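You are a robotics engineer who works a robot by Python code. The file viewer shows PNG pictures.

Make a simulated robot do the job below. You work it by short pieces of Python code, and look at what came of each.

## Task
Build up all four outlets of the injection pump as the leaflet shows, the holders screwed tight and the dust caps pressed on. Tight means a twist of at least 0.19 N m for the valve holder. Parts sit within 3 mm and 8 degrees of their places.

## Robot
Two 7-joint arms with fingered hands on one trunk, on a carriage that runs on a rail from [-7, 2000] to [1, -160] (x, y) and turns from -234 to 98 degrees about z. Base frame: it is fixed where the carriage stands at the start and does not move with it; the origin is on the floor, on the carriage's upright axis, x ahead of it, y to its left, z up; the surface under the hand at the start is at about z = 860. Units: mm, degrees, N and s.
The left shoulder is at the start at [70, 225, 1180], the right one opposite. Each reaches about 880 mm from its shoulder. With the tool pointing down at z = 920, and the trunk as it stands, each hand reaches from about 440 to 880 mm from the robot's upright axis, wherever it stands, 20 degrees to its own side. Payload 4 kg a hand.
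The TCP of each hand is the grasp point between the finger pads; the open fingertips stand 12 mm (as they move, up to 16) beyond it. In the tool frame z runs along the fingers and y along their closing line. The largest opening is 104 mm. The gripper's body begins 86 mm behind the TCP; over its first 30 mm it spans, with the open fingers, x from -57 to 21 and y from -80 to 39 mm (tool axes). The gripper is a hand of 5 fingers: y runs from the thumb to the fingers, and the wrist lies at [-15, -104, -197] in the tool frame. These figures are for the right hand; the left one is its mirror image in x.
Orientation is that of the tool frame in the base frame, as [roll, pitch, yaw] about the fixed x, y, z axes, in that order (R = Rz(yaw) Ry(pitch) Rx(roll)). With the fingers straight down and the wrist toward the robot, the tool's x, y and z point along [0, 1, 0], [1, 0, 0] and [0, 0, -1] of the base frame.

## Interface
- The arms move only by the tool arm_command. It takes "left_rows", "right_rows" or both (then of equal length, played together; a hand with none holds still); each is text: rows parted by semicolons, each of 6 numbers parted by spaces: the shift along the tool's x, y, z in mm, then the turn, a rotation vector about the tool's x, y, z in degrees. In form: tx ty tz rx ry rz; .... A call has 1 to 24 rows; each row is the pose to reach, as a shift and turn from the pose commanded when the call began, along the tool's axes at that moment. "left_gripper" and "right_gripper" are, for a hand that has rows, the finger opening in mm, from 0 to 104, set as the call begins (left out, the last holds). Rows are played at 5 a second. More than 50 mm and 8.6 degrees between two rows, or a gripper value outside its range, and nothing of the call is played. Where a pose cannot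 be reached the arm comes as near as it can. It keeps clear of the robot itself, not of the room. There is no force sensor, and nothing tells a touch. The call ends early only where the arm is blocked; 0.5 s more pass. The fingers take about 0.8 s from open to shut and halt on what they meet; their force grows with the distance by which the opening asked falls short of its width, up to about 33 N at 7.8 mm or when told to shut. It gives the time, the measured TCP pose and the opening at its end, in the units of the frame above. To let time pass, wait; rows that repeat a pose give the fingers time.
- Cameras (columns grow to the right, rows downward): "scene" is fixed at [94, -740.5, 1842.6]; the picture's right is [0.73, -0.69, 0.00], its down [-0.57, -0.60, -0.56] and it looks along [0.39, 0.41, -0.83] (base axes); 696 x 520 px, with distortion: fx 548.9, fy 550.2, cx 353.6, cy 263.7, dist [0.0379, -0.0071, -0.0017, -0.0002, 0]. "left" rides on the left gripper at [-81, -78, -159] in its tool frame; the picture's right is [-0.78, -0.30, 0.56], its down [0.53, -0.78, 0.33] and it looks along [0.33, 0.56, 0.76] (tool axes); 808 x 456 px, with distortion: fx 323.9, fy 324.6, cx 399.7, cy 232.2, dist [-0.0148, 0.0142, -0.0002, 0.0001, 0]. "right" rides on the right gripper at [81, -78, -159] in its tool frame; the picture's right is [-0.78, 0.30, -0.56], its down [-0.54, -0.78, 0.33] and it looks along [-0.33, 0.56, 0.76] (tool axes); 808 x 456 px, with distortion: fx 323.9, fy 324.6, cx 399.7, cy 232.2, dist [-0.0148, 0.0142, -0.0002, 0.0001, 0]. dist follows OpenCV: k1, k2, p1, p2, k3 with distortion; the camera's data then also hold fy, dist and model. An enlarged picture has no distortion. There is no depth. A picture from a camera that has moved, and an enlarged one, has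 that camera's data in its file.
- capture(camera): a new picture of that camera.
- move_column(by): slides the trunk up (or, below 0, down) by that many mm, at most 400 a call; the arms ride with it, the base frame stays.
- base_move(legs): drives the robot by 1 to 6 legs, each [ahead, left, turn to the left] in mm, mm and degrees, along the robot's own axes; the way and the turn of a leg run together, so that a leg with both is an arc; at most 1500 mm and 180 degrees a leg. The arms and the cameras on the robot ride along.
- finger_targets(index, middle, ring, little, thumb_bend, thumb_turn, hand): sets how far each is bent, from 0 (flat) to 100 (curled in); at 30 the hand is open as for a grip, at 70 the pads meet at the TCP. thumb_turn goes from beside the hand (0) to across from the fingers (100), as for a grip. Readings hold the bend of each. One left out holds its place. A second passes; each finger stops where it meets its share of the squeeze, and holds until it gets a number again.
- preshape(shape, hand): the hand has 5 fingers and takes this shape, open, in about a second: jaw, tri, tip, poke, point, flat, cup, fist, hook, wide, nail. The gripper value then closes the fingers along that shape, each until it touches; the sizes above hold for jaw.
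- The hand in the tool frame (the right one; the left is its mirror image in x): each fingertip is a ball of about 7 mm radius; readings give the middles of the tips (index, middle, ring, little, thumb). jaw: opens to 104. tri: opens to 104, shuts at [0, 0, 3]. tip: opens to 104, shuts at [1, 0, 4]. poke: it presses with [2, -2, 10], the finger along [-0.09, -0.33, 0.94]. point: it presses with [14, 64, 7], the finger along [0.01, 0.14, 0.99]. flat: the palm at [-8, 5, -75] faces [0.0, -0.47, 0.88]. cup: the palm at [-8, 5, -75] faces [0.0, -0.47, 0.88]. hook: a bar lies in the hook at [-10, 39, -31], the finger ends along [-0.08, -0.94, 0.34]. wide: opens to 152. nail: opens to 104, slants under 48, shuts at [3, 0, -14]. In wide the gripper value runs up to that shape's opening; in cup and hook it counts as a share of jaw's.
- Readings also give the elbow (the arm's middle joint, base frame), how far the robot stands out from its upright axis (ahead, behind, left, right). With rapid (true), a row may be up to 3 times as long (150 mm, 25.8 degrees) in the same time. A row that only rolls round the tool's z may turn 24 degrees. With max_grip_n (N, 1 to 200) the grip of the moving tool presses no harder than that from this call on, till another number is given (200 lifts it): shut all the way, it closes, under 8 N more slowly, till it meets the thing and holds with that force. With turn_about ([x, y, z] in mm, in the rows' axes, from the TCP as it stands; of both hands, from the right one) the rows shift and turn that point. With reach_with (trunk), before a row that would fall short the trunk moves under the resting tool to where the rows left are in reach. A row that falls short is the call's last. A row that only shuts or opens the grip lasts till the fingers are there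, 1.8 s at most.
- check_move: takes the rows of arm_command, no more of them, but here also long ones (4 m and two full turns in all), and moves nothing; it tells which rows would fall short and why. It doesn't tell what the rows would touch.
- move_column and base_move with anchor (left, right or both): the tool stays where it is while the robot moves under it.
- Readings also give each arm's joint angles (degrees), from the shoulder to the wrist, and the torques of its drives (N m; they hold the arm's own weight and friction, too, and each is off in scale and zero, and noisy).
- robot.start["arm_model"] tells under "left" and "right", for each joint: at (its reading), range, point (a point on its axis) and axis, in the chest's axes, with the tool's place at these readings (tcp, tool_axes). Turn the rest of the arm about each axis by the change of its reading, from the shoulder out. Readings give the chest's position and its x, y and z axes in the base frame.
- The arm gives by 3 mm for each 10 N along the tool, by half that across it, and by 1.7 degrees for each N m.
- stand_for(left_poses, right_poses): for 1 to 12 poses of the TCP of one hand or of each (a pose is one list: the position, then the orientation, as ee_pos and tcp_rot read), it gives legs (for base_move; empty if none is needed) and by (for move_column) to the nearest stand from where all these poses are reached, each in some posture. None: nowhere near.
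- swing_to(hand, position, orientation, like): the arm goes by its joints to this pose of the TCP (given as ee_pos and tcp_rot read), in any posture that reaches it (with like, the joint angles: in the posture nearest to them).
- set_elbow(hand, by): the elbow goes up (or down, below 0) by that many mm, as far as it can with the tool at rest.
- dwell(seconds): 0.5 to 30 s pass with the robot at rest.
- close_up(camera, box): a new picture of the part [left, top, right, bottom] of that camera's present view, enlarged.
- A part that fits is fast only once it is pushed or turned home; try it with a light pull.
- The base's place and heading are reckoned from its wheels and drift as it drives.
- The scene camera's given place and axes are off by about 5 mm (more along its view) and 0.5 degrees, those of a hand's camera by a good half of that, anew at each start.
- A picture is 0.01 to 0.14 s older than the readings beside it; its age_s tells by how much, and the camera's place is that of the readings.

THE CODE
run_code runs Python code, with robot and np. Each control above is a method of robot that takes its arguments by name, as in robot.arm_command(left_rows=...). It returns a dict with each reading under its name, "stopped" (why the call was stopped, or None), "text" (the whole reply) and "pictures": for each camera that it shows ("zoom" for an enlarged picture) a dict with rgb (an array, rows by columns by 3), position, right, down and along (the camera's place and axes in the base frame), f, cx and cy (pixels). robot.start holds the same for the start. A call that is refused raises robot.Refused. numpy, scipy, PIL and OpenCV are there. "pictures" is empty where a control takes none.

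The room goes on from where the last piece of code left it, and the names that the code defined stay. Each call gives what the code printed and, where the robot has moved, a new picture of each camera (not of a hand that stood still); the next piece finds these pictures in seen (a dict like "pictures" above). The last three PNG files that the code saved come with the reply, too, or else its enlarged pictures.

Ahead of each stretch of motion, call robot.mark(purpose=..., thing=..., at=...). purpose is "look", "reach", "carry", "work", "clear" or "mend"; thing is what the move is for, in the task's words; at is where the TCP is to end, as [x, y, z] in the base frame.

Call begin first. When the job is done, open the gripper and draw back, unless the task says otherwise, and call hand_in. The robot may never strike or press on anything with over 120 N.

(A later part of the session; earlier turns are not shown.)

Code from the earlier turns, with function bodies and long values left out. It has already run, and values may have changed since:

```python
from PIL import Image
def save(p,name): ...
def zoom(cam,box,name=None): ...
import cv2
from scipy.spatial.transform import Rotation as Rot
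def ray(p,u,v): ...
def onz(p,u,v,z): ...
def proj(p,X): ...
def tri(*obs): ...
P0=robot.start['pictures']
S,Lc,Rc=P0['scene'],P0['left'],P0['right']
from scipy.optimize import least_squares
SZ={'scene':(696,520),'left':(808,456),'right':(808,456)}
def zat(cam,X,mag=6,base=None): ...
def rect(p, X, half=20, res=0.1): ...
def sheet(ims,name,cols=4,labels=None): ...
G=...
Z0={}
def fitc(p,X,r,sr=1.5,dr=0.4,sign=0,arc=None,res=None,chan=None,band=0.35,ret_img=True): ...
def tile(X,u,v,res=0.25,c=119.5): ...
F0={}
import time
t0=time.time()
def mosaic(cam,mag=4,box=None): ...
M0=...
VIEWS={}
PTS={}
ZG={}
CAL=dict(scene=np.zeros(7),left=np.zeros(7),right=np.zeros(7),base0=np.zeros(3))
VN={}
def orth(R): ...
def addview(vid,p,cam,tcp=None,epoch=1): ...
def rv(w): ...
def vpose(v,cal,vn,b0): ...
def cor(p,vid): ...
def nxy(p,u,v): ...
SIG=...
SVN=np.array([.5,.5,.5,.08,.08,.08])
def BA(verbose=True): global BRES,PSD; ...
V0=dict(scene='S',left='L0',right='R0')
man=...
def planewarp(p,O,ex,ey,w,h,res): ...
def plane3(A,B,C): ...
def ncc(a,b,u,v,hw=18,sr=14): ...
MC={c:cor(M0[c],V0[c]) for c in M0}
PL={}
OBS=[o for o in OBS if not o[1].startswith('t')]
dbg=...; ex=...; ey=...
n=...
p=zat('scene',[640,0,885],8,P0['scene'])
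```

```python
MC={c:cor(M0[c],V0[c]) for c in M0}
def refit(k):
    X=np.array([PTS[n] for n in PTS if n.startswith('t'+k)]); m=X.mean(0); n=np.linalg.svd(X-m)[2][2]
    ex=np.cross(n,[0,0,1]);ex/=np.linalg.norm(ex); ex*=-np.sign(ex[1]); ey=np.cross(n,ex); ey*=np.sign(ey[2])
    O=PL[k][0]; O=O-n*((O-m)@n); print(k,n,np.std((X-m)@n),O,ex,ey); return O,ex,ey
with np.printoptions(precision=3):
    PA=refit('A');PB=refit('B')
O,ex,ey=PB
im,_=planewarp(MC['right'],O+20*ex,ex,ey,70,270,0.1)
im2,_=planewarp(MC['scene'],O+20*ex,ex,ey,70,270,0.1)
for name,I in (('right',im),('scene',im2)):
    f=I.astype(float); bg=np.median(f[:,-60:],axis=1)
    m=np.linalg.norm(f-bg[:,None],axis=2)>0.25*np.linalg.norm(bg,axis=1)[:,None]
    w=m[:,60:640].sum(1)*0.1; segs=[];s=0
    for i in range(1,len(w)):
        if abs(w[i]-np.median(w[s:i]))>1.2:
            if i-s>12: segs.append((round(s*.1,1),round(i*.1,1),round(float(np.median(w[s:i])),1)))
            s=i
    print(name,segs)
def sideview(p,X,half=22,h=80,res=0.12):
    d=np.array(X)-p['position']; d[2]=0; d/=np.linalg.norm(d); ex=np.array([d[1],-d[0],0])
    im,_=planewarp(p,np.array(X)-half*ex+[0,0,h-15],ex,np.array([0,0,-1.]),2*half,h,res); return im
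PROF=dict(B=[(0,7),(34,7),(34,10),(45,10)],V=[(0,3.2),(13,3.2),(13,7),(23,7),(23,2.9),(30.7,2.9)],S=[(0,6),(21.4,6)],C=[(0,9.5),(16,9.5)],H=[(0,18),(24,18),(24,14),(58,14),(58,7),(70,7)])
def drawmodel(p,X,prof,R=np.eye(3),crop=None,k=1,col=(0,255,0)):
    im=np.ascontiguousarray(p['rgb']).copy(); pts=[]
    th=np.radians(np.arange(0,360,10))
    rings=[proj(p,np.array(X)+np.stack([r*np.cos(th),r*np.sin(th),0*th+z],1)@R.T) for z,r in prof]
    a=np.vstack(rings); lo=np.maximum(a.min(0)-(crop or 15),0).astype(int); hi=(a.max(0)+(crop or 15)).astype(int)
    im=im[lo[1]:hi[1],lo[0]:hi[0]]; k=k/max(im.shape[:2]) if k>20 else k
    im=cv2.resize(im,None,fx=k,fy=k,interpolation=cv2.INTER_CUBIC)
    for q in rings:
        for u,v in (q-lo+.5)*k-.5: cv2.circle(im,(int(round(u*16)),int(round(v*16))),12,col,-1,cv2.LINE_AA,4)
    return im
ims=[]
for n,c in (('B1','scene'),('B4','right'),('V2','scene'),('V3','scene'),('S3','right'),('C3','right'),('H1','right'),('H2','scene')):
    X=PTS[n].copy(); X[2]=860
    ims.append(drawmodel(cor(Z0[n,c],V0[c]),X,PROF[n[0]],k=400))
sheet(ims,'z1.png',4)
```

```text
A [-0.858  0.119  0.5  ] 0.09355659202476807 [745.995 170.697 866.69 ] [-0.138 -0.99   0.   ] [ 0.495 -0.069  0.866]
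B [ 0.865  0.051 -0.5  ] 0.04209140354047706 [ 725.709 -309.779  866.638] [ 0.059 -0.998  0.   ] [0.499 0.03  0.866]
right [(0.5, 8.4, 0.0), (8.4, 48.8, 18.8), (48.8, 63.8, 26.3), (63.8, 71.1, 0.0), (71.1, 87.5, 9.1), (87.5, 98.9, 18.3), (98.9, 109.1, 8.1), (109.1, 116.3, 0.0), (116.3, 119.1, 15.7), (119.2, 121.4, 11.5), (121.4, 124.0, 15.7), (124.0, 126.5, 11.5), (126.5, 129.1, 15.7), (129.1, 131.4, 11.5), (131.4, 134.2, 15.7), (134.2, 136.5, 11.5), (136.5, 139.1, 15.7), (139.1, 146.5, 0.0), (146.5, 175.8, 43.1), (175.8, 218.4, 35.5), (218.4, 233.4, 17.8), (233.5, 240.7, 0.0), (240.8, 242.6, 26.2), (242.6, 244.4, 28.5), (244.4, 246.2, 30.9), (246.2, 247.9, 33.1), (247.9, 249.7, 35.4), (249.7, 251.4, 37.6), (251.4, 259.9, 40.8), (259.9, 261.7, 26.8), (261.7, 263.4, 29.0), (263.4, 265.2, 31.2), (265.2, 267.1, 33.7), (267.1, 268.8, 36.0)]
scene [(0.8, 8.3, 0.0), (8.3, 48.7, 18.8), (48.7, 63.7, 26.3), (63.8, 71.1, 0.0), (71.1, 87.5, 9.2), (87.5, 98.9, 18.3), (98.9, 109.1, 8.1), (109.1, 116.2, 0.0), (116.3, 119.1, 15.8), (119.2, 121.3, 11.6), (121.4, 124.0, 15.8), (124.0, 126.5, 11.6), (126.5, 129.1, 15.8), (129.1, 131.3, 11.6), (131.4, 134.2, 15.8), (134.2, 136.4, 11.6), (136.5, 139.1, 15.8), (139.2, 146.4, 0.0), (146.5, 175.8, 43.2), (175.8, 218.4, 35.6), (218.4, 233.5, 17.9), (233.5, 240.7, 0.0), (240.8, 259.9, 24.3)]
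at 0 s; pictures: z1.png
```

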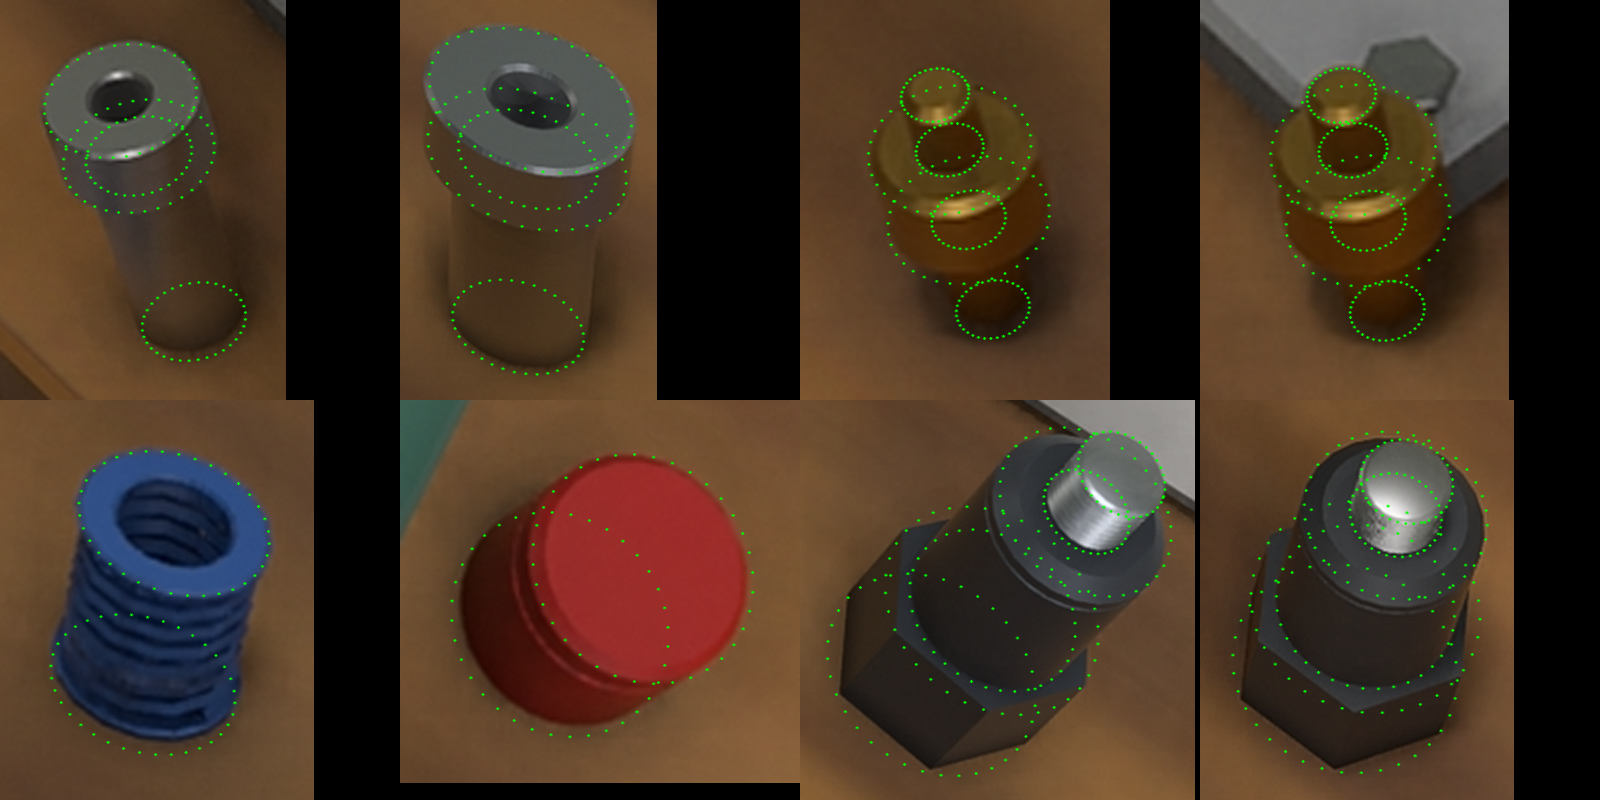

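```python
AM=robot.start['arm_model']
def fk(h,q):
    m=AM[h]; R=np.eye(3); t=np.zeros(3); pts=[]; axs=[]
    for i in range(7):
        a=np.array(m['axis'][i]); a=a/np.linalg.norm(a); p=np.array(m['point'][i])
        pts.append(R@p+t); axs.append(R@a)
        Ri=rv(a*(q[i]-m['at'][i])); t=R@(p-Ri@p)+t; R=R@Ri
    return R@np.array(m['tcp'])+t, R@orth(np.array(m['tool_axes']).T), np.array(pts), np.array(axs)
def Ry(yaw,roll=180,pitch=0): return Rot.from_euler('xyz',[roll,pitch,yaw],degrees=True).as_matrix()
def ik(h,pos,R,chest,q0,wq=0.02,margin=3):
    rg=np.array(AM[h]['range']); mid=rg.mean(1); hw=(rg[:,1]-rg[:,0])/2
    def f(q):
        p,Rq,pts,_=fk(h,q)
        return np.r_[p+chest-pos, 5*np.degrees(Rot.from_matrix(Rq@R.T).as_rotvec()), 1.0*((q-mid)/hw)**3, wq*(q-q0)]
    r=least_squares(f,np.clip(q0,rg[:,0]+margin+.1,rg[:,1]-margin-.1),bounds=(rg[:,0]+margin,rg[:,1]-margin))
    return r.x,np.linalg.norm(r.fun[:6]),fk(h,r.x)[2][3]+chest
qL=np.array(AM['left']['at']);qR=np.array(AM['right']['at'])
for chest in (np.array([0,-160,1180.]),):
    for n,yaws,dz in (('B1',(90,70),-6),('B2',(70,50),-6),('B3',(70,50),-6),('B4',(50,35),-6),('V1',(90,70),-12),('V2',(70,50),-12),('V3',(70,50),-12),('V4',(70,45),-12),('S1',(90,70),-8),('S2',(45,20),-8),('S3',(0,),-8),('o1',(45,60),30),('o4',(45,60),30)):
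        for y in yaws:
            q,e,el=ik('left',PTS[n]+[0,0,dz],Ry(y),chest,np.array([30,30,-30,90,-60,60,-30.]),0.002); print('L',n,y,q.round(),round(e,1),el.round())
    for n,yaws,dz in (('S2',(90,130),-8),('S3',(180,190),-8),('S4',(180,),-8),('H1',(130,160),-25),('H2',(90,130),-25),('H3',(90,130),-25),('H4',(90,130),-25),('C1',(90,130),-6),('C2',(90,130),-6),('C3',(140,170),-6),('C4',(90,),-6)):
        for y in yaws:
            q,e,el=ik('right',PTS[n]+[0,0,dz],Ry(y),chest,np.array([30,30,30,90,60,-60,30.]),0.002); print('R',n,y,q.round(),round(e,1),el.round())
for cz in (1180,1300,1400):
  for o in ('o1','o4'):
    print(cz,o)
    for rng in (range(120,320,30),range(120,-120,-30)):
        q=np.array([30,30,30,90,60,-60,30.])
        for y in rng:
            q,e,el=ik('right',PTS[o]+[0,0,35],Ry(y),np.array([0,-160,cz]),q,0.002); print('  ',y,q.round(),round(e,1),el.round())
```

```text
09.   36. 1184.]
L o4 60 [ 93.  -4. -88.  82.  61. -73.  61.] 0.0 [ 407.   21. 1200.]
R S2 90 [ 68.  41. -92. 133.  30. -91.  92.] 0.0 [ 321. -593. 1081.]
R S2 130 [ 48.  50. -66. 130.  43. -68.  35.] 0.0 [ 248. -634. 1030.]
R S3 180 [ 66.  22. -62.  59.  94. -75. -62.] 0.0 [ 368. -495. 1059.]
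R S3 190 [ 69.  19. -64.  52.  98. -81. -75.] 0.0 [ 379. -477. 1070.]
R S4 180 [ 63.  35. -60.  68.  98. -78. -66.] 0.0 [ 332. -565. 1059.]
R H1 130 [ 60.  42. -50.  72.  76. -65. -22.] 0.0 [ 304. -600. 1058.]
R H1 160 [ 67.  35. -53.  52.  94. -78. -63.] 0.0 [ 339. -568. 1080.]
R H2 90 [ 25.  76. -31. 115.  55. -60.  38.] 0.0 [ 124. -713. 1105.]
R H2 130 [ 22.  71. -21. 102.  88. -61. -25.] 0.0 [ 131. -704. 1078.]
R H3 90 [ 38.  67. -34.  90.  63. -59.  14.] 0.0 [ 171. -694. 1078.]
R H3 130 [ 45.  61. -33.  71.  91. -70. -45.] 0.0 [ 203. -678. 1069.]
R H4 90 [-16.  64.  20. 116.  59. -67.  16.] 0.0 [  49. -695. 1040.]
R H4 130 [ -8.  70.  13. 101.  93. -67. -37.] 0.0 [  73. -706. 1067.]
R C1 90 [ 34.  69. -56. 139.  30. -76.  68.] 0.0 [ 158. -695. 1071.]
R C1 130 [ 17.  72. -33. 130.  61. -53.  10.] 0.0 [ 120. -705. 1075.]
R C2 90 [ 21.  74. -37. 127.  40. -63.  53.] 0.0 [ 123. -708. 1088.]
R C2 130 [ 13.  73. -23. 116.  77. -52. -11.] 0.0 [ 111. -708. 1080.]
R C3 140 [ 43.  55. -40.  85.  86. -65. -36.] 0.0 [ 221. -657. 1042.]
R C3 170 [ 56.  51. -52.  69. 102. -79. -72.] 0.0 [ 266. -638. 1064.]
R C4 90 [ 14.  73. -18.  97.  64. -52.  15.] 0.0 [ 113. -709. 1084.]
1180 o1
   120 [ 89.  34. -81. 113.  64. -73.  51.] 0.0 [ 362. -561. 1176.]
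   150 [ 84.  36. -76. 106.  83. -65.   9.] 0.0 [ 354. -571. 1155.]
   180 [ 82.  32. -71.  93. 102. -72. -32.] 0.0 [ 366. -550. 1142.]
   210 [ 85.  25. -76.  79. 117. -86. -65.] 0.0 [ 386. -510. 1159.]
   240 [  92.   16.  -86.   65.  127. -100.  -96.] 0.0 [ 403. -457. 1193.]
   270 [  98.    6.  -98.   56.  130. -112. -126.] 0.0 [ 407. -403. 1224.]
   300 [ 109.   -3. -120.   56.  136. -112. -159.] 0.0 [ 394. -353. 1279.]
   120 [ 89.  34. -81. 113.  64. -73.  51.] 0.0 [ 362. -561. 1176.]
   90 [104.  27. -98. 113.  63. -82.  90.] 0.0 [ 375. -519. 1252.]
   60 [ 114.   15. -109.  106.   76.  -90.  119.] 0.0 [ 378. -453. 1309.]
   30 [ 118.    4. -116.   93.   94.  -96.  140.] 0.0 [ 375. -393. 1332.]
   0 [ 118.   -3. -121.   79.  112. -102.  157.] 0.0 [ 375. -353. 1328.]
   -30 [ 121.  -11. -138.   65.  140. -101.  169.] 0.0 [ 360. -305. 1339.]
   -60 [ 112.  -11. -144.   43.  151. -112.  169.] 81.9 [ 383. -309. 1290.]
   -90 [ 105.   -4. -144.   33.  158. -112.  169.] 192.1 [ 401. -351. 1250.]
1180 o4
   120 [ 76.  60. -66. 117.  73. -70.  26.] 0.0 [ 251. -671. 1143.]
   150 [ 76.  59. -66. 106.  96. -68. -15.] 0.0 [ 256. -668. 1144.]
   180 [ 79.  53. -69.  93. 113. -80. -51.] 0.0 [ 287. -645. 1147.]
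   210 [ 88.  45. -80.  81. 124. -93. -81.] 0.0 [ 324. -612. 1175.]
   240 [  97.   36.  -95.   72.  130. -105. -110.] 0.0 [ 354. -570. 1212.]
   270 [ 105.   28. -110.   69.  130. -112. -139.] 0.0 [ 370. -529. 1252.]
   300 [ 111.   23. -120.   74.  124. -112. -166.] 0.0 [ 372. -499. 1288.]
   120 [ 76.  60. -66. 117.  73. -70.  26.] 0.0 [ 251. -671. 1143.]
   90 [ 93.  57. -86. 122.  61. -79.  67.] 0.0 [ 272. -659. 1192.]
   60 [ 108.   46. -104.  119.   64.  -91.  103.] 0.0 [ 308. -618. 1252.]
   30 [ 118.   34. -117.  111.   80.  -97.  131.] 0.0 [ 333. -559. 1307.]
   0 [ 121.   24. -125.   98.   99. -100.  152.] 0.0 [ 348. -507. 1334.]
   -30 [ 121.   18. -132.   85.  118. -102.  169.] 0.0 [ 358. -476. 1338.]
   -60 [ 118.   11. -144.   62.  140. -108.  169.] 52.9 [ 374. -439. 1323.]
   -90 [ 109.   15. -144.   43.  148. -112.  169.] 142.1 [ 389. -461. 1271.]
1300 o1
   120 [ 66.  33. -76. 111.  45. -71.  47.] 0.0 [ 341. -556. 1184.]
   150 [ 65.  35. -73. 104.  68. -60.   5.] 0.0 [ 335. -566. 1186.]
   180 [ 67.  31. -70.  92.  92. -67. -37.] 0.0 [ 348. -546. 1187.]
   210 [ 72.  24. -76.  77. 108. -80. -72.] 0.0 [ 375. -507. 1209.]
   240 [  80.   15.  -87.   63.  117.  -94. -102.] 0.0 [ 399. -454. 1243.]
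   270 [  85.    6.  -98.   54.  119. -105. -130.] 0.0 [ 409. -399. 1270.]
   300 [  89.   -0. -106.   54.  114. -110. -155.] 0.0 [ 410. -363. 1290.]
   120 [ 66.  33. -76. 111.  45. -71.  47.] 0.0 [ 341. -556. 1184.]
   90 [ 81.  27. -95. 111.  42. -83.  90.] 0.0 [ 379. -520. 1251.]
   60 [  94.   15. -108.  104.   57.  -92.  123.] 0.0 [ 403. -454. 1315.]
   30 [  99.    5. -115.   92.   78.  -96.  146.] 0.0 [ 407. -395. 1347.]
   0 [ 100.   -2. -119.   77.   98. -100.  164.] 0.0 [ 405. -356. 1352.]
   -30 [ 108.  -14. -144.   61.  137.  -93.  169.] 9.9 [ 385. -289. 1387.]
   -60 [  89.  -17. -144.   20.  142. -112.  169.] 74.4 [ 391. -274. 1280.]
   -90 [  81.  -12. -144.    5.  150. -112.  169.] 166.3 [ 393. -301. 1231.]
1300 o4
   120 [ 50.  57. -56. 115.  57. -63.  23.] 0.0 [ 229. -662. 1182.]
   150 [ 55.  57. -59. 105.  85. -60. -21.] 0.0 [ 240. -661. 1195.]
   180 [ 62.  51. -64.  92. 104. -73. -58.] 0.0 [ 274. -639. 1202.]
   210 [ 73.  44. -77.  79. 115. -87. -88.] 0.0 [ 318. -608. 1230.]
   240 [  83.   36.  -92.   70.  120.  -98. -115.] 0.0 [ 355. -567. 1263.]
   270 [  89.   28. -104.   68.  118. -106. -140.] 0.0 [ 379. -529. 1291.]
   300 [  94.   24. -112.   73.  110. -107. -163.] 0.0 [ 388. -506. 1315.]
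   120 [ 50.  57. -56. 115.  57. -63.  23.] 0.0 [ 229. -662. 1182.]
   90 [ 66.  56. -77. 120.  41. -75.  67.] 0.0 [ 262. -654. 1219.]
   60 [ 83.  47. -97. 118.  44. -91. 105.] 0.0 [ 316. -619. 1268.]
   30 [  96.   35. -112.  109.   63.  -97.  136.] 0.0 [ 359. -564. 1324.]
   0 [ 102.   25. -120.   97.   85.  -99.  159.] 0.0 [ 380. -516. 1356.]
   -30 [ 113.   11. -144.   83.  120.  -86.  169.] 3.5 [ 385. -437. 1417.]
   -60 [ 104.   10. -144.   56.  136. -100.  169.] 58.5 [ 401. -432. 1363.]
   -90 [  88.    7. -144.   21.  146. -112.  169.] 121.9 [ 408. -416. 1271.]
1400 o1
   120 [ 45.  29. -66. 104.  31. -67.  38.] 0.0 [ 293. -535. 1191.]
   150 [ 50.  32. -68.  97.  59. -56.  -3.] 0.0 [ 304. -549. 1214.]
   180 [ 54.  28. -68.  85.  85. -63. -46.] 0.0 [ 325. -529. 1227.]
   210 [ 62.  21. -74.  70. 100. -77. -80.] 0.0 [ 359. -489. 1253.]
   240 [  70.   11.  -85.   55.  108.  -91. -109.] 0.0 [ 387. -432. 1284.]
   270 [  74.    2.  -95.   44.  108. -102. -137.] 0.0 [ 397. -374. 1306.]
   300 [  77.   -4. -104.   44.  102. -107. -161.] 0.0 [ 398. -342. 1319.]
   120 [ 45.  29. -66. 104.  31. -67.  38.] 0.0 [ 293. -535. 1191.]
   90 [ 57.  25. -82. 104.  23. -82.  79.] 0.0 [ 335. -512. 1228.]
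   60 [  71.   16. -100.   97.   37.  -95.  117.] 0.0 [ 384. -459. 1291.]
   30 [  80.    6. -109.   85.   59. -100.  145.] 0.0 [ 404. -400. 1334.]
   0 [  82.   -1. -113.   70.   80. -102.  164.] 0.0 [ 405. -358. 1348.]
   -30 [  74.   -9. -100.   40.   80. -112.  169.] 26.9 [ 388. -311. 1304.]
   -60 [  74.  -20. -144.    5.  136. -111.  169.] 48.7 [ 368. -258. 1296.]
   -90 [  73.  -11. -144.    5.  150. -110.  169.] 146.8 [ 383. -307. 1290.]
1400 o4
   120 [ 31.  50. -47. 108.  46. -58.  16.] 0.0 [ 202. -636. 1211.]
   150 [ 40.  51. -53.  98.  77. -55. -28.] 0.0 [ 224. -640. 1236.]
   180 [ 49.  47. -59.  85.  97. -69. -66.] 0.0 [ 263. -620. 1247.]
   210 [ 61.  40. -73.  72. 108. -83. -95.] 0.0 [ 312. -589. 1275.]
   240 [  71.   32.  -88.   62.  111.  -94. -121.] 0.0 [ 354. -547. 1304.]
   270 [  77.   25. -100.   60.  109. -101. -145.] 0.0 [ 378. -510. 1326.]
   300 [  82.   21. -109.   65.  101. -102. -166.] 0.0 [ 389. -491. 1346.]
   120 [ 31.  50. -47. 108.  46. -58.  16.] 0.0 [ 202. -636. 1211.]
   90 [ 42.  50. -64. 113.  26. -70.  62.] 0.0 [ 232. -634. 1234.]
   60 [ 57.  44. -83. 111.  26. -89.  99.] 0.0 [ 289. -608. 1264.]
   30 [  74.   35. -102.  102.   45.  -99.  134.] 0.0 [ 349. -563. 1317.]
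   0 [  83.   26. -111.   90.   69. -100.  158.] 0.0 [ 380. -517. 1353.]
   -30 [  72.   23.  -93.   73.   72. -112.  169.] 17.4 [ 375. -501. 1301.]
   -60 [  89.    6. -144.   45.  133.  -95.  169.] 51.6 [ 409. -411. 1380.]
   -90 [  73.    1. -144.    5.  145. -112.  169.] 90.4 [ 391. -382. 1287.]
at 0 s; pictures: none, as the robot has not moved
```

```python
print(robot.stand_for(left_poses=[[528,-363,1020,180,0,45],[474,180,875,180,0,90],[633,-3,909,180,0,60],[642,-196,899,180,0,45],[420,-33,879,180,0,70]],right_poses=[[637,-243,875,180,0,185],[679,-432,905,180,0,140],[534,-647,870,180,0,90]])['text'])
robot.mark(purpose='reach',thing='barrel',at=[525,-212,1209])
r=robot.base_move(legs=[[0,-159,0]])
print(r['text'])
r=robot.preshape(shape='tip',hand='left')
print(r['text'])
```

```text
legs: [[0.6, -159.9, 0.0], [0.0, 0.0, 15.0]]
by: 0.0
time: 2.1
left_ee_pos: [525.0, -207.9, 1208.8]
left_tcp_rot: [179.9, 0.0, 89.9]
left_gripper_width: 103.6
left_shape: jaw
left_bend: [30.0, 30.0, 30.0, 30.0, 30.0, 97.0]
left_fingertips: [[-5.7, 58.2, 3.0], [10.8, 58.6, 4.1], [27.3, 59.8, 0.2], [43.2, 56.6, -18.8], [0.1, -58.7, 1.0]]
left_joint angles: [117.9, 11.2, -84.0, 90.7, -98.9, 94.3, -101.3]
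left_joint torques: [17.98, 0.99, 8.41, -2.59, -0.77, -0.21, 0.04]
left_elbow: [367.8, 115.6, 1339.0]
right_ee_pos: [432.5, -607.4, 1166.1]
right_tcp_rot: [180.0, 0.2, 90.0]
right_gripper_width: 103.7
right_shape: jaw
right_bend: [30.0, 30.0, 30.0, 30.0, 30.0, 97.0]
right_fingertips: [[6.3, 57.8, 3.3], [-11.2, 59.2, 3.9], [-28.1, 59.8, -0.3], [-43.0, 57.1, -18.8], [0.6, -59.5, 2.1]]
right_joint angles: [20.9, 84.4, 18.5, 113.1, 86.0, -94.2, 21.2]
right_joint torques: [5.37, 12.67, 7.42, -2.57, -0.15, 0.77, 0.04]
right_elbow: [97.0, -719.4, 1161.9]
trunk travel left (down, up): [-675.0, 265.0]
robot x, y, heading: [-0.3, -158.3, 0.1]
stands out: [601.0, 228.0, 2377.0, 629.0]
chest position: [1.2, -155.2, 1179.5]
chest axes: [[1.0, 0.0, -0.0002], [0.0, 1.0, -0.001], [0.0002, 0.001, 1.0]]
time: 3.0
left_ee_pos: [525.0, -210.1, 1209.6]
left_tcp_rot: [179.9, 0.0, 89.9]
left_gripper_width: 103.2
left_shape: tip
left_bend: [31.0, 90.0, 92.0, 92.0, 30.0, 97.0]
left_fingertips: [[0.2, 58.0, 3.0], [9.7, -3.6, -43.3], [24.6, -7.8, -50.4], [36.2, -10.5, -56.1], [0.1, -58.7, 1.0]]
left_joint angles: [117.9, 11.2, -84.0, 90.7, -98.9, 94.4, -101.3]
left_joint torques: [18.13, 0.86, 8.13, -2.99, -0.75, -0.14, 0.02]
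left_elbow: [367.8, 115.6, 1339.0]
right_ee_pos: [432.4, -609.5, 1166.1]
right_tcp_rot: [180.0, 0.1, 90.0]
right_gripper_width: 103.7
right_shape: jaw
right_bend: [30.0, 30.0, 30.0, 30.0, 30.0, 97.0]
right_fingertips: [[6.3, 57.8, 3.3], [-11.2, 59.2, 3.9], [-28.1, 59.8, -0.3], [-43.0, 57.1, -18.8], [0.6, -59.5, 2.1]]
right_joint angles: [20.9, 84.5, 18.5, 113.1, 86.0, -94.2, 21.2]
right_joint torques: [5.47, 12.7, 7.67, -2.68, -0.11, 0.69, 0.02]
right_elbow: [97.0, -719.4, 1161.9]
trunk travel left (down, up): [-675.0, 265.0]
robot x, y, heading: [-0.3, -158.4, 0.1]
stands out: [591.0, 228.0, 2378.0, 630.0]
chest position: [0.7, -157.1, 1180.2]
chest axes: [[1.0, -0.0001, 0.0001], [0.0001, 1.0, 0.0001], [-0.0001, -0.0001, 1.0]]
at 3 s; pictures: scene, right, left
```

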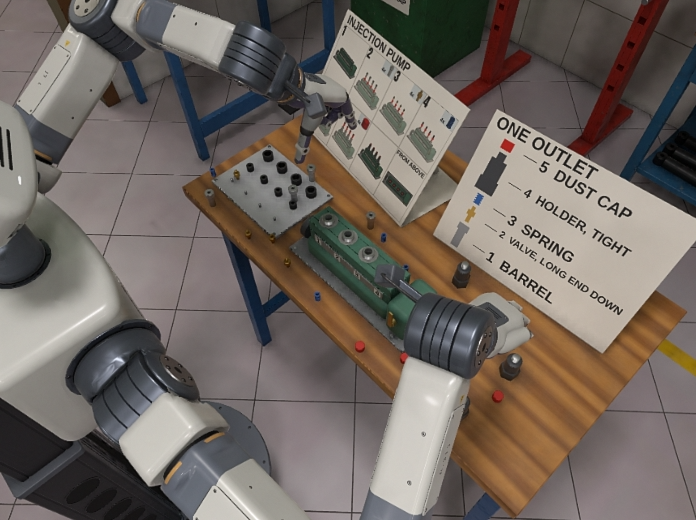

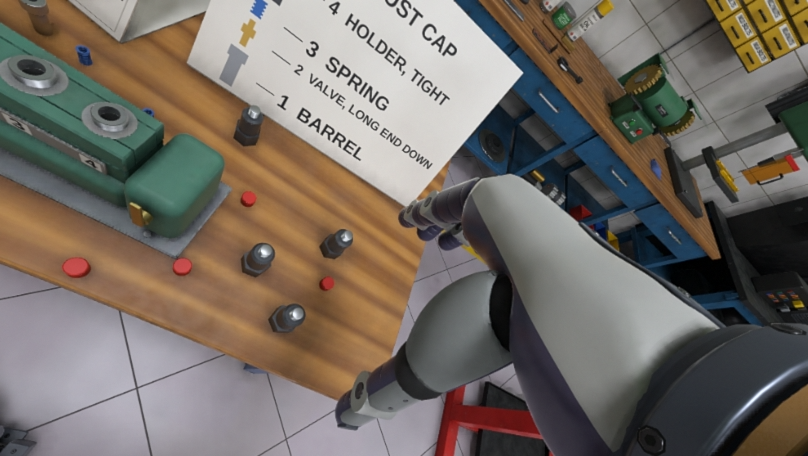

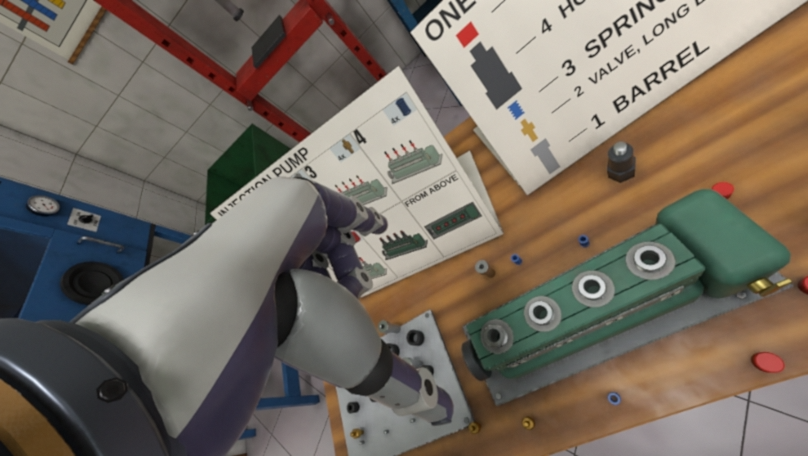

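```python
LM={}
for n in PTS:
    if n[0]=='o': LM[n]=dict(r=7.8,s=0.06)
    if n[0]=='S': LM[n]=dict(r=3.71,s=0.1)
    if n[0]=='B': LM[n]=dict(r=9.6,s=0.25,dr=0.3)
    if n[0]=='C': LM[n]=dict(r=8.6,s=0.3,dr=0.15)
    if n[0]=='V': LM[n]=dict(r=2.26,s=0.15,dr=0.1)
    if n[0]=='H': LM[n]=dict(r=6.9,s=0.4)
NV=[0]; RD={}
def newview(cam):
    r=robot.capture(camera=cam); p=r['pictures'][cam]
    if cam=='scene': return 'S',p,r
    for k,v in VIEWS.items():
        if v['cam']==cam and np.allclose(v['p'],p['position'],atol=1e-6): return k,p,r
    NV[0]+=1; vid='%s%d'%(cam[0].upper(),NV[0]); addview(vid,p,cam,r[cam+'_ee_pos'],1); RD[vid]={k:v for k,v in r.items() if k not in('pictures','text')}
    return vid,p,r
def visible(pc,X,m=6):
    W,H=SZ[VIEWS[pc['vid']]['cam']]; d=np.array(X)-pc['position']
    if d@pc['along']<0.5*np.linalg.norm(d): return False
    u,v=proj(pc,X)[0]; return m<u<W-m and m<v<H-m
def zv(vid,p,X,mag=6):
    cam=VIEWS[vid]['cam']; return cor(zat(cam,X,mag,cor(p,vid)),vid)
def addobs(vid,n,xy,sig):
    global OBS
    OBS=[o for o in OBS if not(o[0]==vid and o[1]==n)]; OBS.append((vid,n,xy,sig))
def lms(vid,p,names,sr=1.5,mag=6,mininl=0.6,add=True,out=None):
    res={};ims=[];lb=[];zs=[]
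    pc=cor(p,vid)
    for n in names:
        if not visible(pc,PTS[n]): continue
        L=LM[n]; X=PTS[n]; z=None
        for zz in zs:
            q=proj(zz,X+(L['r']+sr+1)*np.array([[1,0,0],[-1,0,0],[0,1,0],[0,-1,0.]]))
            if q.min()>0 and (q.max(0)<zz['rgb'].shape[1::-1]).all(): z=zz
        if z is None: z=zv(vid,p,X,mag); zs.append(z)
        f=fitc(z,X,L['r'],sr=sr,dr=L.get('dr',0.15),sign=L.get('sign',0),chan=L.get('chan')); f['z']=z; res[n]=f
        ok=f['inl']>=mininl
        if ok and add: addobs(vid,n,f['xy']*z['fs'],L['s']*(1 if f['inl']>0.85 else 2)*(1.5 if vid=='S' else 1)/np.linalg.norm(X-z['position']))
        ims.append(f['img']); lb.append('%s %s r%.2f i%.2f%s'%(vid,n,f['r'],f['inl'],'' if ok else ' X'))
    if out is not None: out[0].extend(ims); out[1].extend(lb)
    return res
SIG['base0']=np.array([2.,2.,0.2]); VIEWS['S']['epoch']=1
for n,z in (('B3',915.),('V1',900.7)):
    o=[o for o in OBS if o[1]==n][0]; v=VIEWS[o[0]]; R,pp=vpose(v,CAL[v['cam']],VN[o[0]],CAL['base0']); d=R.T@np.r_[o[2],1]; PTS[n]=pp+d*(z-pp[2])/d[2]
ZG['B3']='B2'
out=([],[])
vL,pL,rr=newview('left'); vR,pR,_=newview('right'); vS,pS,_=newview('scene')
print(rr['left_ee_pos'],rr['left_tcp_rot'],rr['right_ee_pos'],rr['right_tcp_rot'],rr['time'])
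a=lms(vL,pL,['o1','o2','o3','o4','S2','S3','S4','B4','V2','V4','V3','C1','H1'],sr=2.5,out=out)
b=lms(vR,pR,['o3','o4','S3','C1','C2','C3','C4','H2','H3','H4'],sr=2.5,out=out)
c=lms(vS,pS,['o1','o2','o3','S2','S3','S4','B1','B2','B3','B4'],sr=1.5,out=out)
sheet([cv2.resize(i,(180,180),interpolation=cv2.INTER_AREA) for i in out[0]],'z1.png',8,out[1])
```

```text
Traceback (most recent call last):
  File "code14", line 48, in <module>
    vL,pL,rr=newview('left'); vR,pR,_=newview('right'); vS,pS,_=newview('scene')
             ~~~~~~~^^^^^^^^
  File "code14", line 16, in newview
    NV[0]+=1; vid='%s%d'%(cam[0].upper(),NV[0]); addview(vid,p,cam,r[cam+'_ee_pos'],1); RD[vid]={k:v for k,v in r.items() if k not in('pictures','text')}
                                                                   ~^^^^^^^^^^^^^^^
KeyError: 'left_ee_pos'
at 3 s; pictures: none, as the robot has not moved
```

```python
print(robot.capture(camera='left').keys())
LAST=r
MT={}
for h in ('left','right'):
    Rt=Rot.from_euler('xyz',robot.start[h+'_tcp_rot'],degrees=True).as_matrix(); v=VIEWS[V0[h]]
    MT[h]=(v['R']@Rt, Rt.T@(v['p']-robot.start[h+'_ee_pos']))
    with np.printoptions(precision=4): print(h,MT[h])
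def toolof(cam,R,p):
    Rt=R.T@MT[cam][0]; return p-Rt@MT[cam][1],Rt
def newview(cam):
    p=robot.capture(camera=cam)['pictures'][cam]
    if cam=='scene': return 'S',p
    for k,v in VIEWS.items():
        if v['cam']==cam and np.allclose(v['p'],p['position'],atol=1e-6) and np.allclose(v['R'][2],p['along'],atol=2e-4): return k,p
    NV[0]+=1; vid='%s%d'%(cam[0].upper(),NV[0])
    addview(vid,p,cam,toolof(cam,orth(np.array([p['right'],p['down'],p['along']])),np.array(p['position']))[0],1)
    return vid,p
out=([],[])
vL,pL=newview('left'); vR,pR=newview('right'); vS,pS=newview('scene')
print(VIEWS[vL]['tcp'],VIEWS[vR]['tcp'])
a=lms(vL,pL,['o1','o2','o3','o4','S2','S3','S4','B4','V2','V4','V3','C1','H1'],sr=2.5,out=out)
b=lms(vR,pR,['o3','o4','S3','C1','C2','C3','C4','H2','H3','H4'],sr=2.5,out=out)
c=lms(vS,pS,['o1','o2','o3','S2','S3','S4','B1','B2','B3','B4'],sr=1.5,out=out)
sheet([cv2.resize(i,(180,180),interpolation=cv2.INTER_AREA) for i in out[0]],'z1.png',8,out[1])
```

```text
dict_keys(['stopped', 'text', 'taken', 'pictures'])
left (array([[-0.7763, -0.2943,  0.5575],
       [ 0.5334, -0.778 ,  0.332 ],
       [ 0.336 ,  0.5551,  0.7609]]), array([ -81.9355,  -77.2784, -159.7351]))
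right (array([[-0.7769,  0.2964, -0.5554],
       [-0.535 , -0.7759,  0.3342],
       [-0.3319,  0.5568,  0.7614]]), array([  80.4213,  -77.3   , -159.7406]))
[ 525.1 -208.5 1209.4] [ 430.4 -608.9 1165.8]
at 3 s; pictures: z1.png
```

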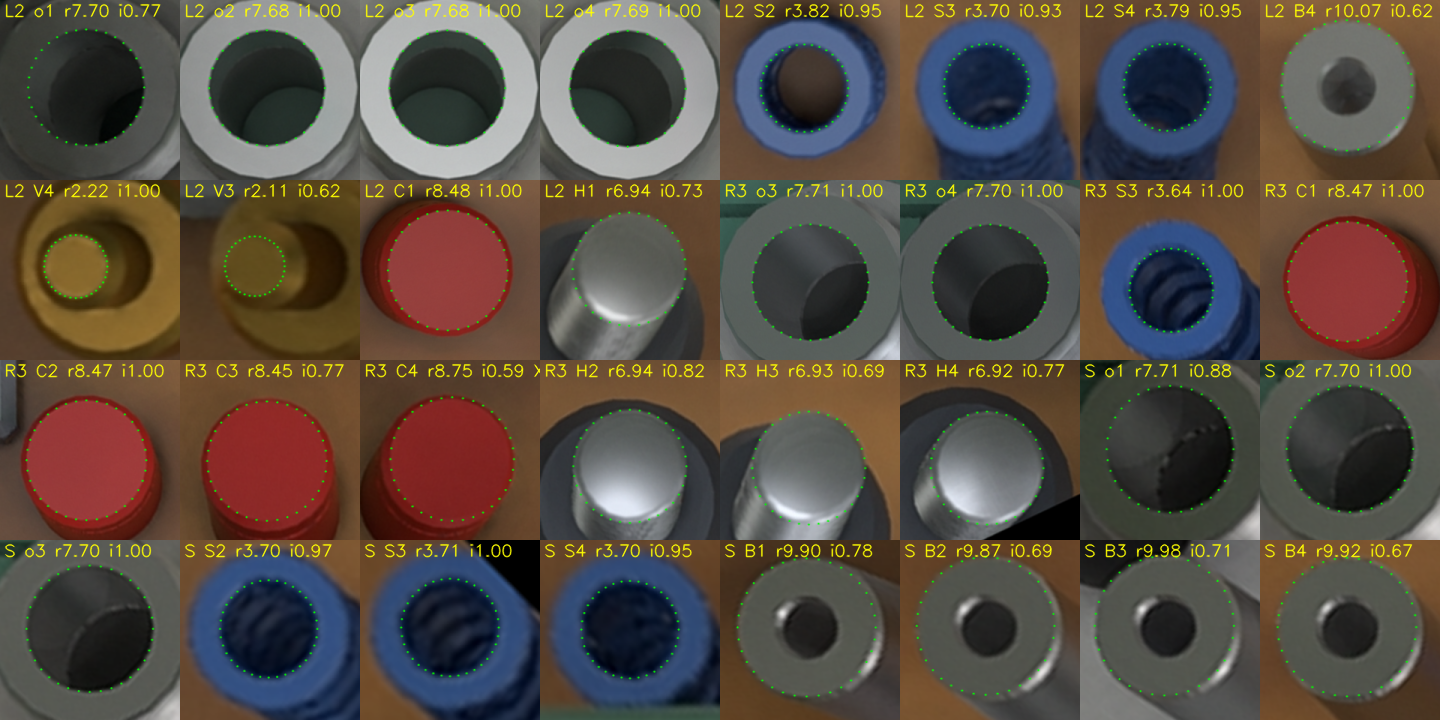

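```python
with np.printoptions(precision=4):
    for h in ('left','right'):
        for nm,p in (('start',P0[h]),('seen',seen[h]),('cap',robot.capture(camera=h)['pictures'][h]),('zoom',zoom(h,[100,100,300,200]))):
            print(h,nm,p['position'],p['right'],p['along'],p['age_s'])
print(robot.capture(camera='left')['text'])
c=robot.check_move(left_rows='0 0 1 0 0 0'); print(c['text'], c.keys())
```

```text
left start [ 446.6 -133.9 1368.5] [-0.2947 -0.7757 -0.5579] [ 0.557   0.335  -0.7599] 0.135
left seen [ 447.4 -290.3 1369. ] [-0.2955 -0.7755 -0.558 ] [ 0.5568  0.3348 -0.7601] 0.126
left cap [ 447.4 -290.3 1369. ] [-0.2955 -0.7755 -0.558 ] [ 0.5568  0.3348 -0.7601] 0.126
left zoom [ 447.4 -290.3 1369. ] [-0.2955 -0.7755 -0.558 ] [ 0.5568  0.3348 -0.7601] 0.126
right start [ 354.1 -371.4 1325.6] [ 0.2964 -0.776   0.5568] [ 0.5568 -0.3332 -0.7609] 0.115
right seen [ 353.3 -528.2 1325.5] [ 0.2963 -0.7765  0.5561] [ 0.5558 -0.3333 -0.7616] 0.139
right cap [ 353.3 -528.2 1325.5] [ 0.2963 -0.7765  0.5561] [ 0.5558 -0.3333 -0.7616] 0.139
right zoom [ 353.3 -528.2 1325.5] [ 0.2963 -0.7765  0.5561] [ 0.5558 -0.3333 -0.7616] 0.139
taken
every row is in reach
left fingertips at the last pose, as now bent (base frame): [[583.0, -209.0, 1205.0], [522.0, -200.0, 1251.0], [517.0, -184.0, 1258.0], [515.0, -173.0, 1264.0], [466.0, -209.0, 1206.0]] dict_keys(['stopped', 'text', 'every row is in reach', 'left fingertips at the last pose, as now bent (base frame)', 'pictures'])
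at 3 s; pictures: scene, 186_zoom.png, 188_zoom.png
```

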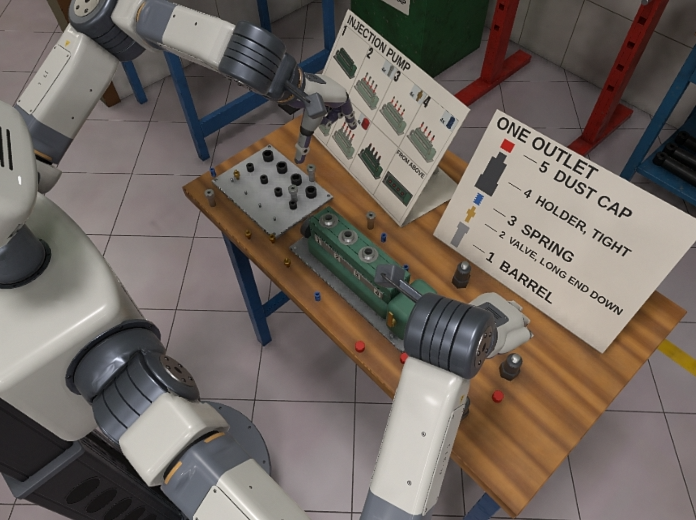

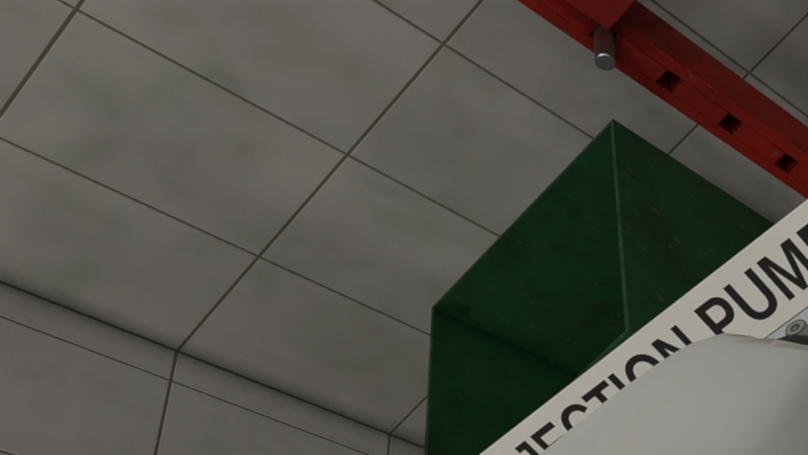

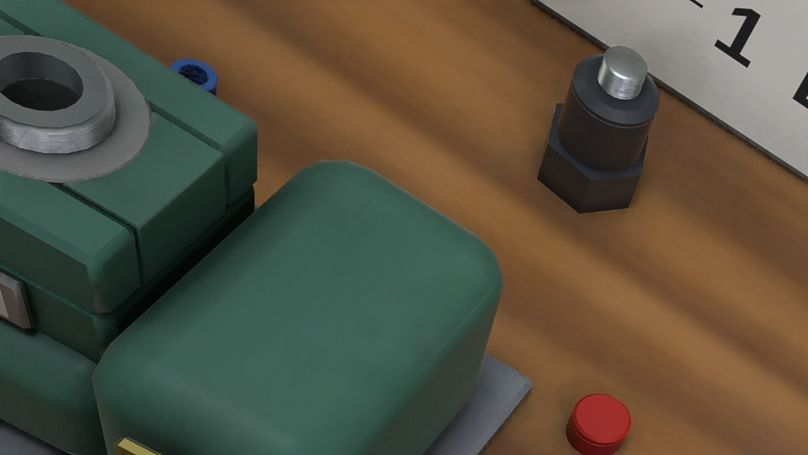

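```python
for h,sx in (('left',-1),('right',1)):
    A=orth(np.array([[-.78,.30*sx,-.56*sx],[-.535*sx,-.78,.33],[-.33*sx,.56,.76]]))
    Ms=[VIEWS[k]['R']@Ry(90) for k in VIEWS if VIEWS[k]['cam']==h]
    MT[h]=(orth(np.mean(Ms,0)),np.array([81.*sx,-78,-159]))
SVN=np.array([.6,.6,.6,.06,.06,.06])
OBS=[o for o in OBS if o[1] not in('l1br','l1bl','l1tl','l2bl','l2a','l2c')]
for n in LM:
    if n[0]=='o': LM[n]['r']=7.7
    if n[0]=='C': LM[n]['r']=8.47
    if n[0]=='B': LM[n]=dict(r=9.9,s=0.25,dr=0.2)
BA()
def show(pre='BVSHCo'):
    for c in pre: print(' '.join('%s %s'%(n,PTS[n]) for n in sorted(PTS) if n[0]==c and len(n)==2))
show()
def tool(vid):
    v=VIEWS[vid]; R,p=vpose(v,CAL[v['cam']],VN[vid],CAL['base0'])
    cal=CAL[v['cam']]; Rn=rv(cal[3:6]).T@R; pn=p-Rn.T@cal[:3]
    return toolof(v['cam'],Rn,pn)
def Rof(q): return Ry(q[3])@rv([q[4],q[5],0])
CMD={'left':np.array([525.0,-209.3,1209.4,90,0,0]),'right':np.array([431.8,-609.2,1166.0,90,0,0])}
def dense(wps,blend):
    P=[np.array(w,float) for w in wps]; pts=[P[0]]
    bl=blend if hasattr(blend,'__len__') else [blend]*(len(P)-2)
    for i in range(1,len(P)-1):
        a,b,c=P[i-1],P[i],P[i+1]; la=np.linalg.norm((b-a)[:3])+1e-9; lc=np.linalg.norm((c-b)[:3])+1e-9
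        s=b+(a-b)*min(bl[i-1]/la,0.5 if i>1 else 0.8); e=b+(c-b)*min(bl[i-1]/lc,0.5 if i<len(P)-2 else 0.8)
        pts+=list(np.linspace(pts[-1],s,30)[1:]); t=np.linspace(0,1,30)[1:,None]
        pts+=list((1-t)**2*s+2*t*(1-t)*b+t*t*e)
    pts+=list(np.linspace(pts[-1],P[-1],30)[1:]); return np.array(pts)
def plan(h,wps,v=215,acc=450,dec=300,blend=40,wrot=5.4):
    D=dense([CMD[h]]+list(wps),blend); d=np.diff(D,axis=0)
    ds=np.maximum(np.linalg.norm(d[:,:3],axis=1),wrot*np.linalg.norm(d[:,3:],axis=1))+1e-9; s=np.r_[0,np.cumsum(ds)]; L=s[-1]
    ss=np.linspace(0,L,600); sm=(ss[1:]+ss[:-1])/2
    vel=np.minimum(v,np.minimum(np.sqrt(2*acc*sm),np.sqrt(2*dec*(L-sm)))); T=np.r_[0,np.cumsum(np.diff(ss)/vel)]
    n=max(1,int(np.ceil(T[-1]/0.2))); sk=np.interp(np.arange(1,n+1)/n*T[-1],T,ss)
    return np.stack([np.interp(sk,s,D[:,k]) for k in range(6)],1)
def rows(h,Q):
    p0=CMD[h][:3];R0=Rof(CMD[h])
    return '; '.join(' '.join('%.3f'%x for x in np.r_[R0.T@(q[:3]-p0),np.degrees(Rot.from_matrix(R0.T@Rof(q)).as_rotvec())]) for q in Q)
LOG=[]
def play(h,Q,grip=None,force=None,quiet=False,**kw):
    global LAST
    Q=np.atleast_2d(Q); a={h+'_rows':rows(h,Q)}
    if grip is not None: a[h+'_gripper']=grip
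    if force is not None: a['max_grip_n']=force
    r=robot.arm_command(**a,**kw); LAST=r; CMD[h]=Q[-1].copy()
    Rm=Rot.from_euler('xyz',r[h+'_tcp_rot'],degrees=True).as_matrix()
    er=np.degrees(Rot.from_matrix(Rm@Rof(CMD[h]).T).as_rotvec())
    LOG.append((h,CMD[h].copy(),{k:v for k,v in r.items() if k not in('pictures',)}))
    if not quiet or r['stopped']:
        ft=r[h+'_fingertips']
        print('t',r['time'],'n',len(Q),'stop',r['stopped'],'cmd',CMD[h],'err',np.array(r[h+'_ee_pos'])-CMD[h][:3],er,'w',r[h+'_gripper_width'],ft[0],ft[4],'chest',r['chest position'])
    if r['stopped']: raise RuntimeError(r['text'])
    return r
def chk(h,Q): return robot.check_move(**{h+'_rows':rows(h,Q)})['text']
B=PTS['B4']
Q=plan('left',[[B[0],B[1],B[2]+75,45,0,0],[B[0],B[1],B[2]+20,45,0,0]])
print(Q); print(chk('left',Q))
print(tool(vL)[0],tool(vR)[0])
```

```text
scene [-2.72 -2.   -6.46  0.    0.51  0.23 -0.02] +- [2.11 1.91 4.81 0.06 0.09 0.13 0.1 ]
left [ 2.76  0.74 -1.31  0.09 -0.07  0.11  0.01] +- [1.91 1.75 2.63 0.1  0.08 0.12 0.09]
right [ 0.01 -2.47  1.92  0.14 -0.2  -0.18  0.01] +- [1.8  1.77 2.45 0.1  0.08 0.12 0.07]
base0 [-0.18  0.4  -0.06] +- [0.75 1.24 0.06]
 view S n 122 med 0.11 max 2.3 V2 
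 view L0 n 72 med 0.11 max 0.6 tA12 [0.2  0.02 0.16 0.   0.   0.01]
 view R0 n 65 med 0.11 max 0.9 C3 [-0.22  0.01 -0.23  0.    0.02 -0.01]
 view L2 n 12 med 0.34 max 0.9 V4 [-0.3  -0.13 -0.24 -0.   -0.   -0.01]
 view R3 n 9 med 0.34 max 0.7 C2 [ 0.36  0.05  0.24 -0.01 -0.02 -0.01]
B1 [418.2 103.5 906.1] B2 [632.2  -3.9 917.4] B3 [560.1 -25.3 917.4] B4 [ 641.6 -196.5  906.1]
V1 [504.7 121.  900.7] V2 [420.5 -33.6 892.5] V3 [452.7 -79.3 892.5] V4 [ 436.2 -152.1  892.5]
S1 [473.5 179.4 882.4] S2 [ 430.  -257.8  882.4] S3 [ 636.7 -243.2  882.4] S4 [ 611.5 -335.2  882.4]
H1 [ 678.2 -432.5  930.8] H2 [ 510.  -544.9  930.8] H3 [ 590.  -628.6  930.8] H4 [ 460.6 -614.7  930.8]
C1 [ 416.9 -399.9  877.4] C2 [ 463.3 -477.4  877.4] C3 [ 586.  -490.2  877.4] C4 [ 533.1 -646.6  877.4]
o1 [ 527.1 -189.5  987.5] o2 [ 527.4 -247.3  987.5] o3 [ 527.8 -305.1  987.5] o4 [ 528.1 -363.   987.4]
[[ 529.  -208.9 1201.6   88.5    0.     0. ]
 [ 539.7 -207.7 1180.6   84.3    0.     0. ]
 [ 556.6 -205.8 1147.6   77.8    0.     0. ]
 [ 574.4 -203.9 1112.7   70.9    0.     0. ]
 [ 592.2 -201.9 1077.8   64.1    0.     0. ]
 [ 610.  -200.  1042.9   57.2    0.     0. ]
 [ 627.6 -198.  1007.8   50.4    0.     0. ]
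 [ 638.4 -196.8  973.8   46.2    0.     0. ]
 [ 641.5 -196.5  948.    45.1    0.     0. ]
 [ 641.6 -196.5  932.1   45.     0.     0. ]
 [ 641.6 -196.5  926.1   45.     0.     0. ]]
every row is in reach
left fingertips at the last pose, as now bent (base frame): [[682.0, -237.0, 923.0], [646.0, -188.0, 969.0], [653.0, -173.0, 976.0], [660.0, -164.0, 982.0], [600.0, -154.0, 924.0]]
[ 525.1 -209.4 1209.8] [ 431.5 -609.1 1166.7]
at 3 s; pictures: scene
```

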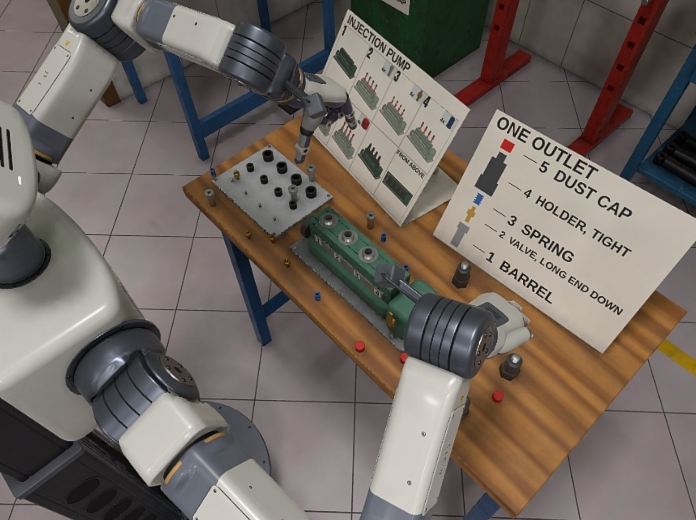

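```python
robot.mark(purpose='reach',thing='barrel',at=[float(B[0]),float(B[1]),float(B[2]-9)])
r=play('left',Q,grip=36)
print(r['left_joint angles'],r['left_elbow'],r['left_fingertips'],r['left_bend'])
vL,pL=newview('left'); print(vL,tool(vL)[0])
T,Rt=tool(vL)
zl=zv(vL,pL,T+[0,0,-10],4); save(zl,'z1.png')
zs=zv('S',pS,T+[0,0,-10],8); save(zs,'z2.png')
```

```text
t 5.7 n 11 stop None cmd [ 641.6 -196.5  926.1   45.     0.     0. ] err [-0.2 -0.4 -1.1] [ 0.1  0.1 -0. ] w 33.2 [-0.5, 25.0, 4.2] [0.1, -26.6, 2.8] chest [0.8, -156.9, 1180.2]
[84.9, 17.7, -92.2, 77.0, -105.4, 49.9, -160.7] [396.9, 153.3, 1149.3] [[-0.5, 25.0, 4.2], [8.6, -4.0, -47.5], [25.6, -7.5, -54.5], [36.3, -8.7, -61.4], [0.1, -26.6, 2.8]] [56.0, 93.0, 95.0, 96.0, 57.0, 100.0]
L4 [ 639.1 -196.4  926.2]
at 6 s; pictures: scene, left, z1.png, z2.png
```

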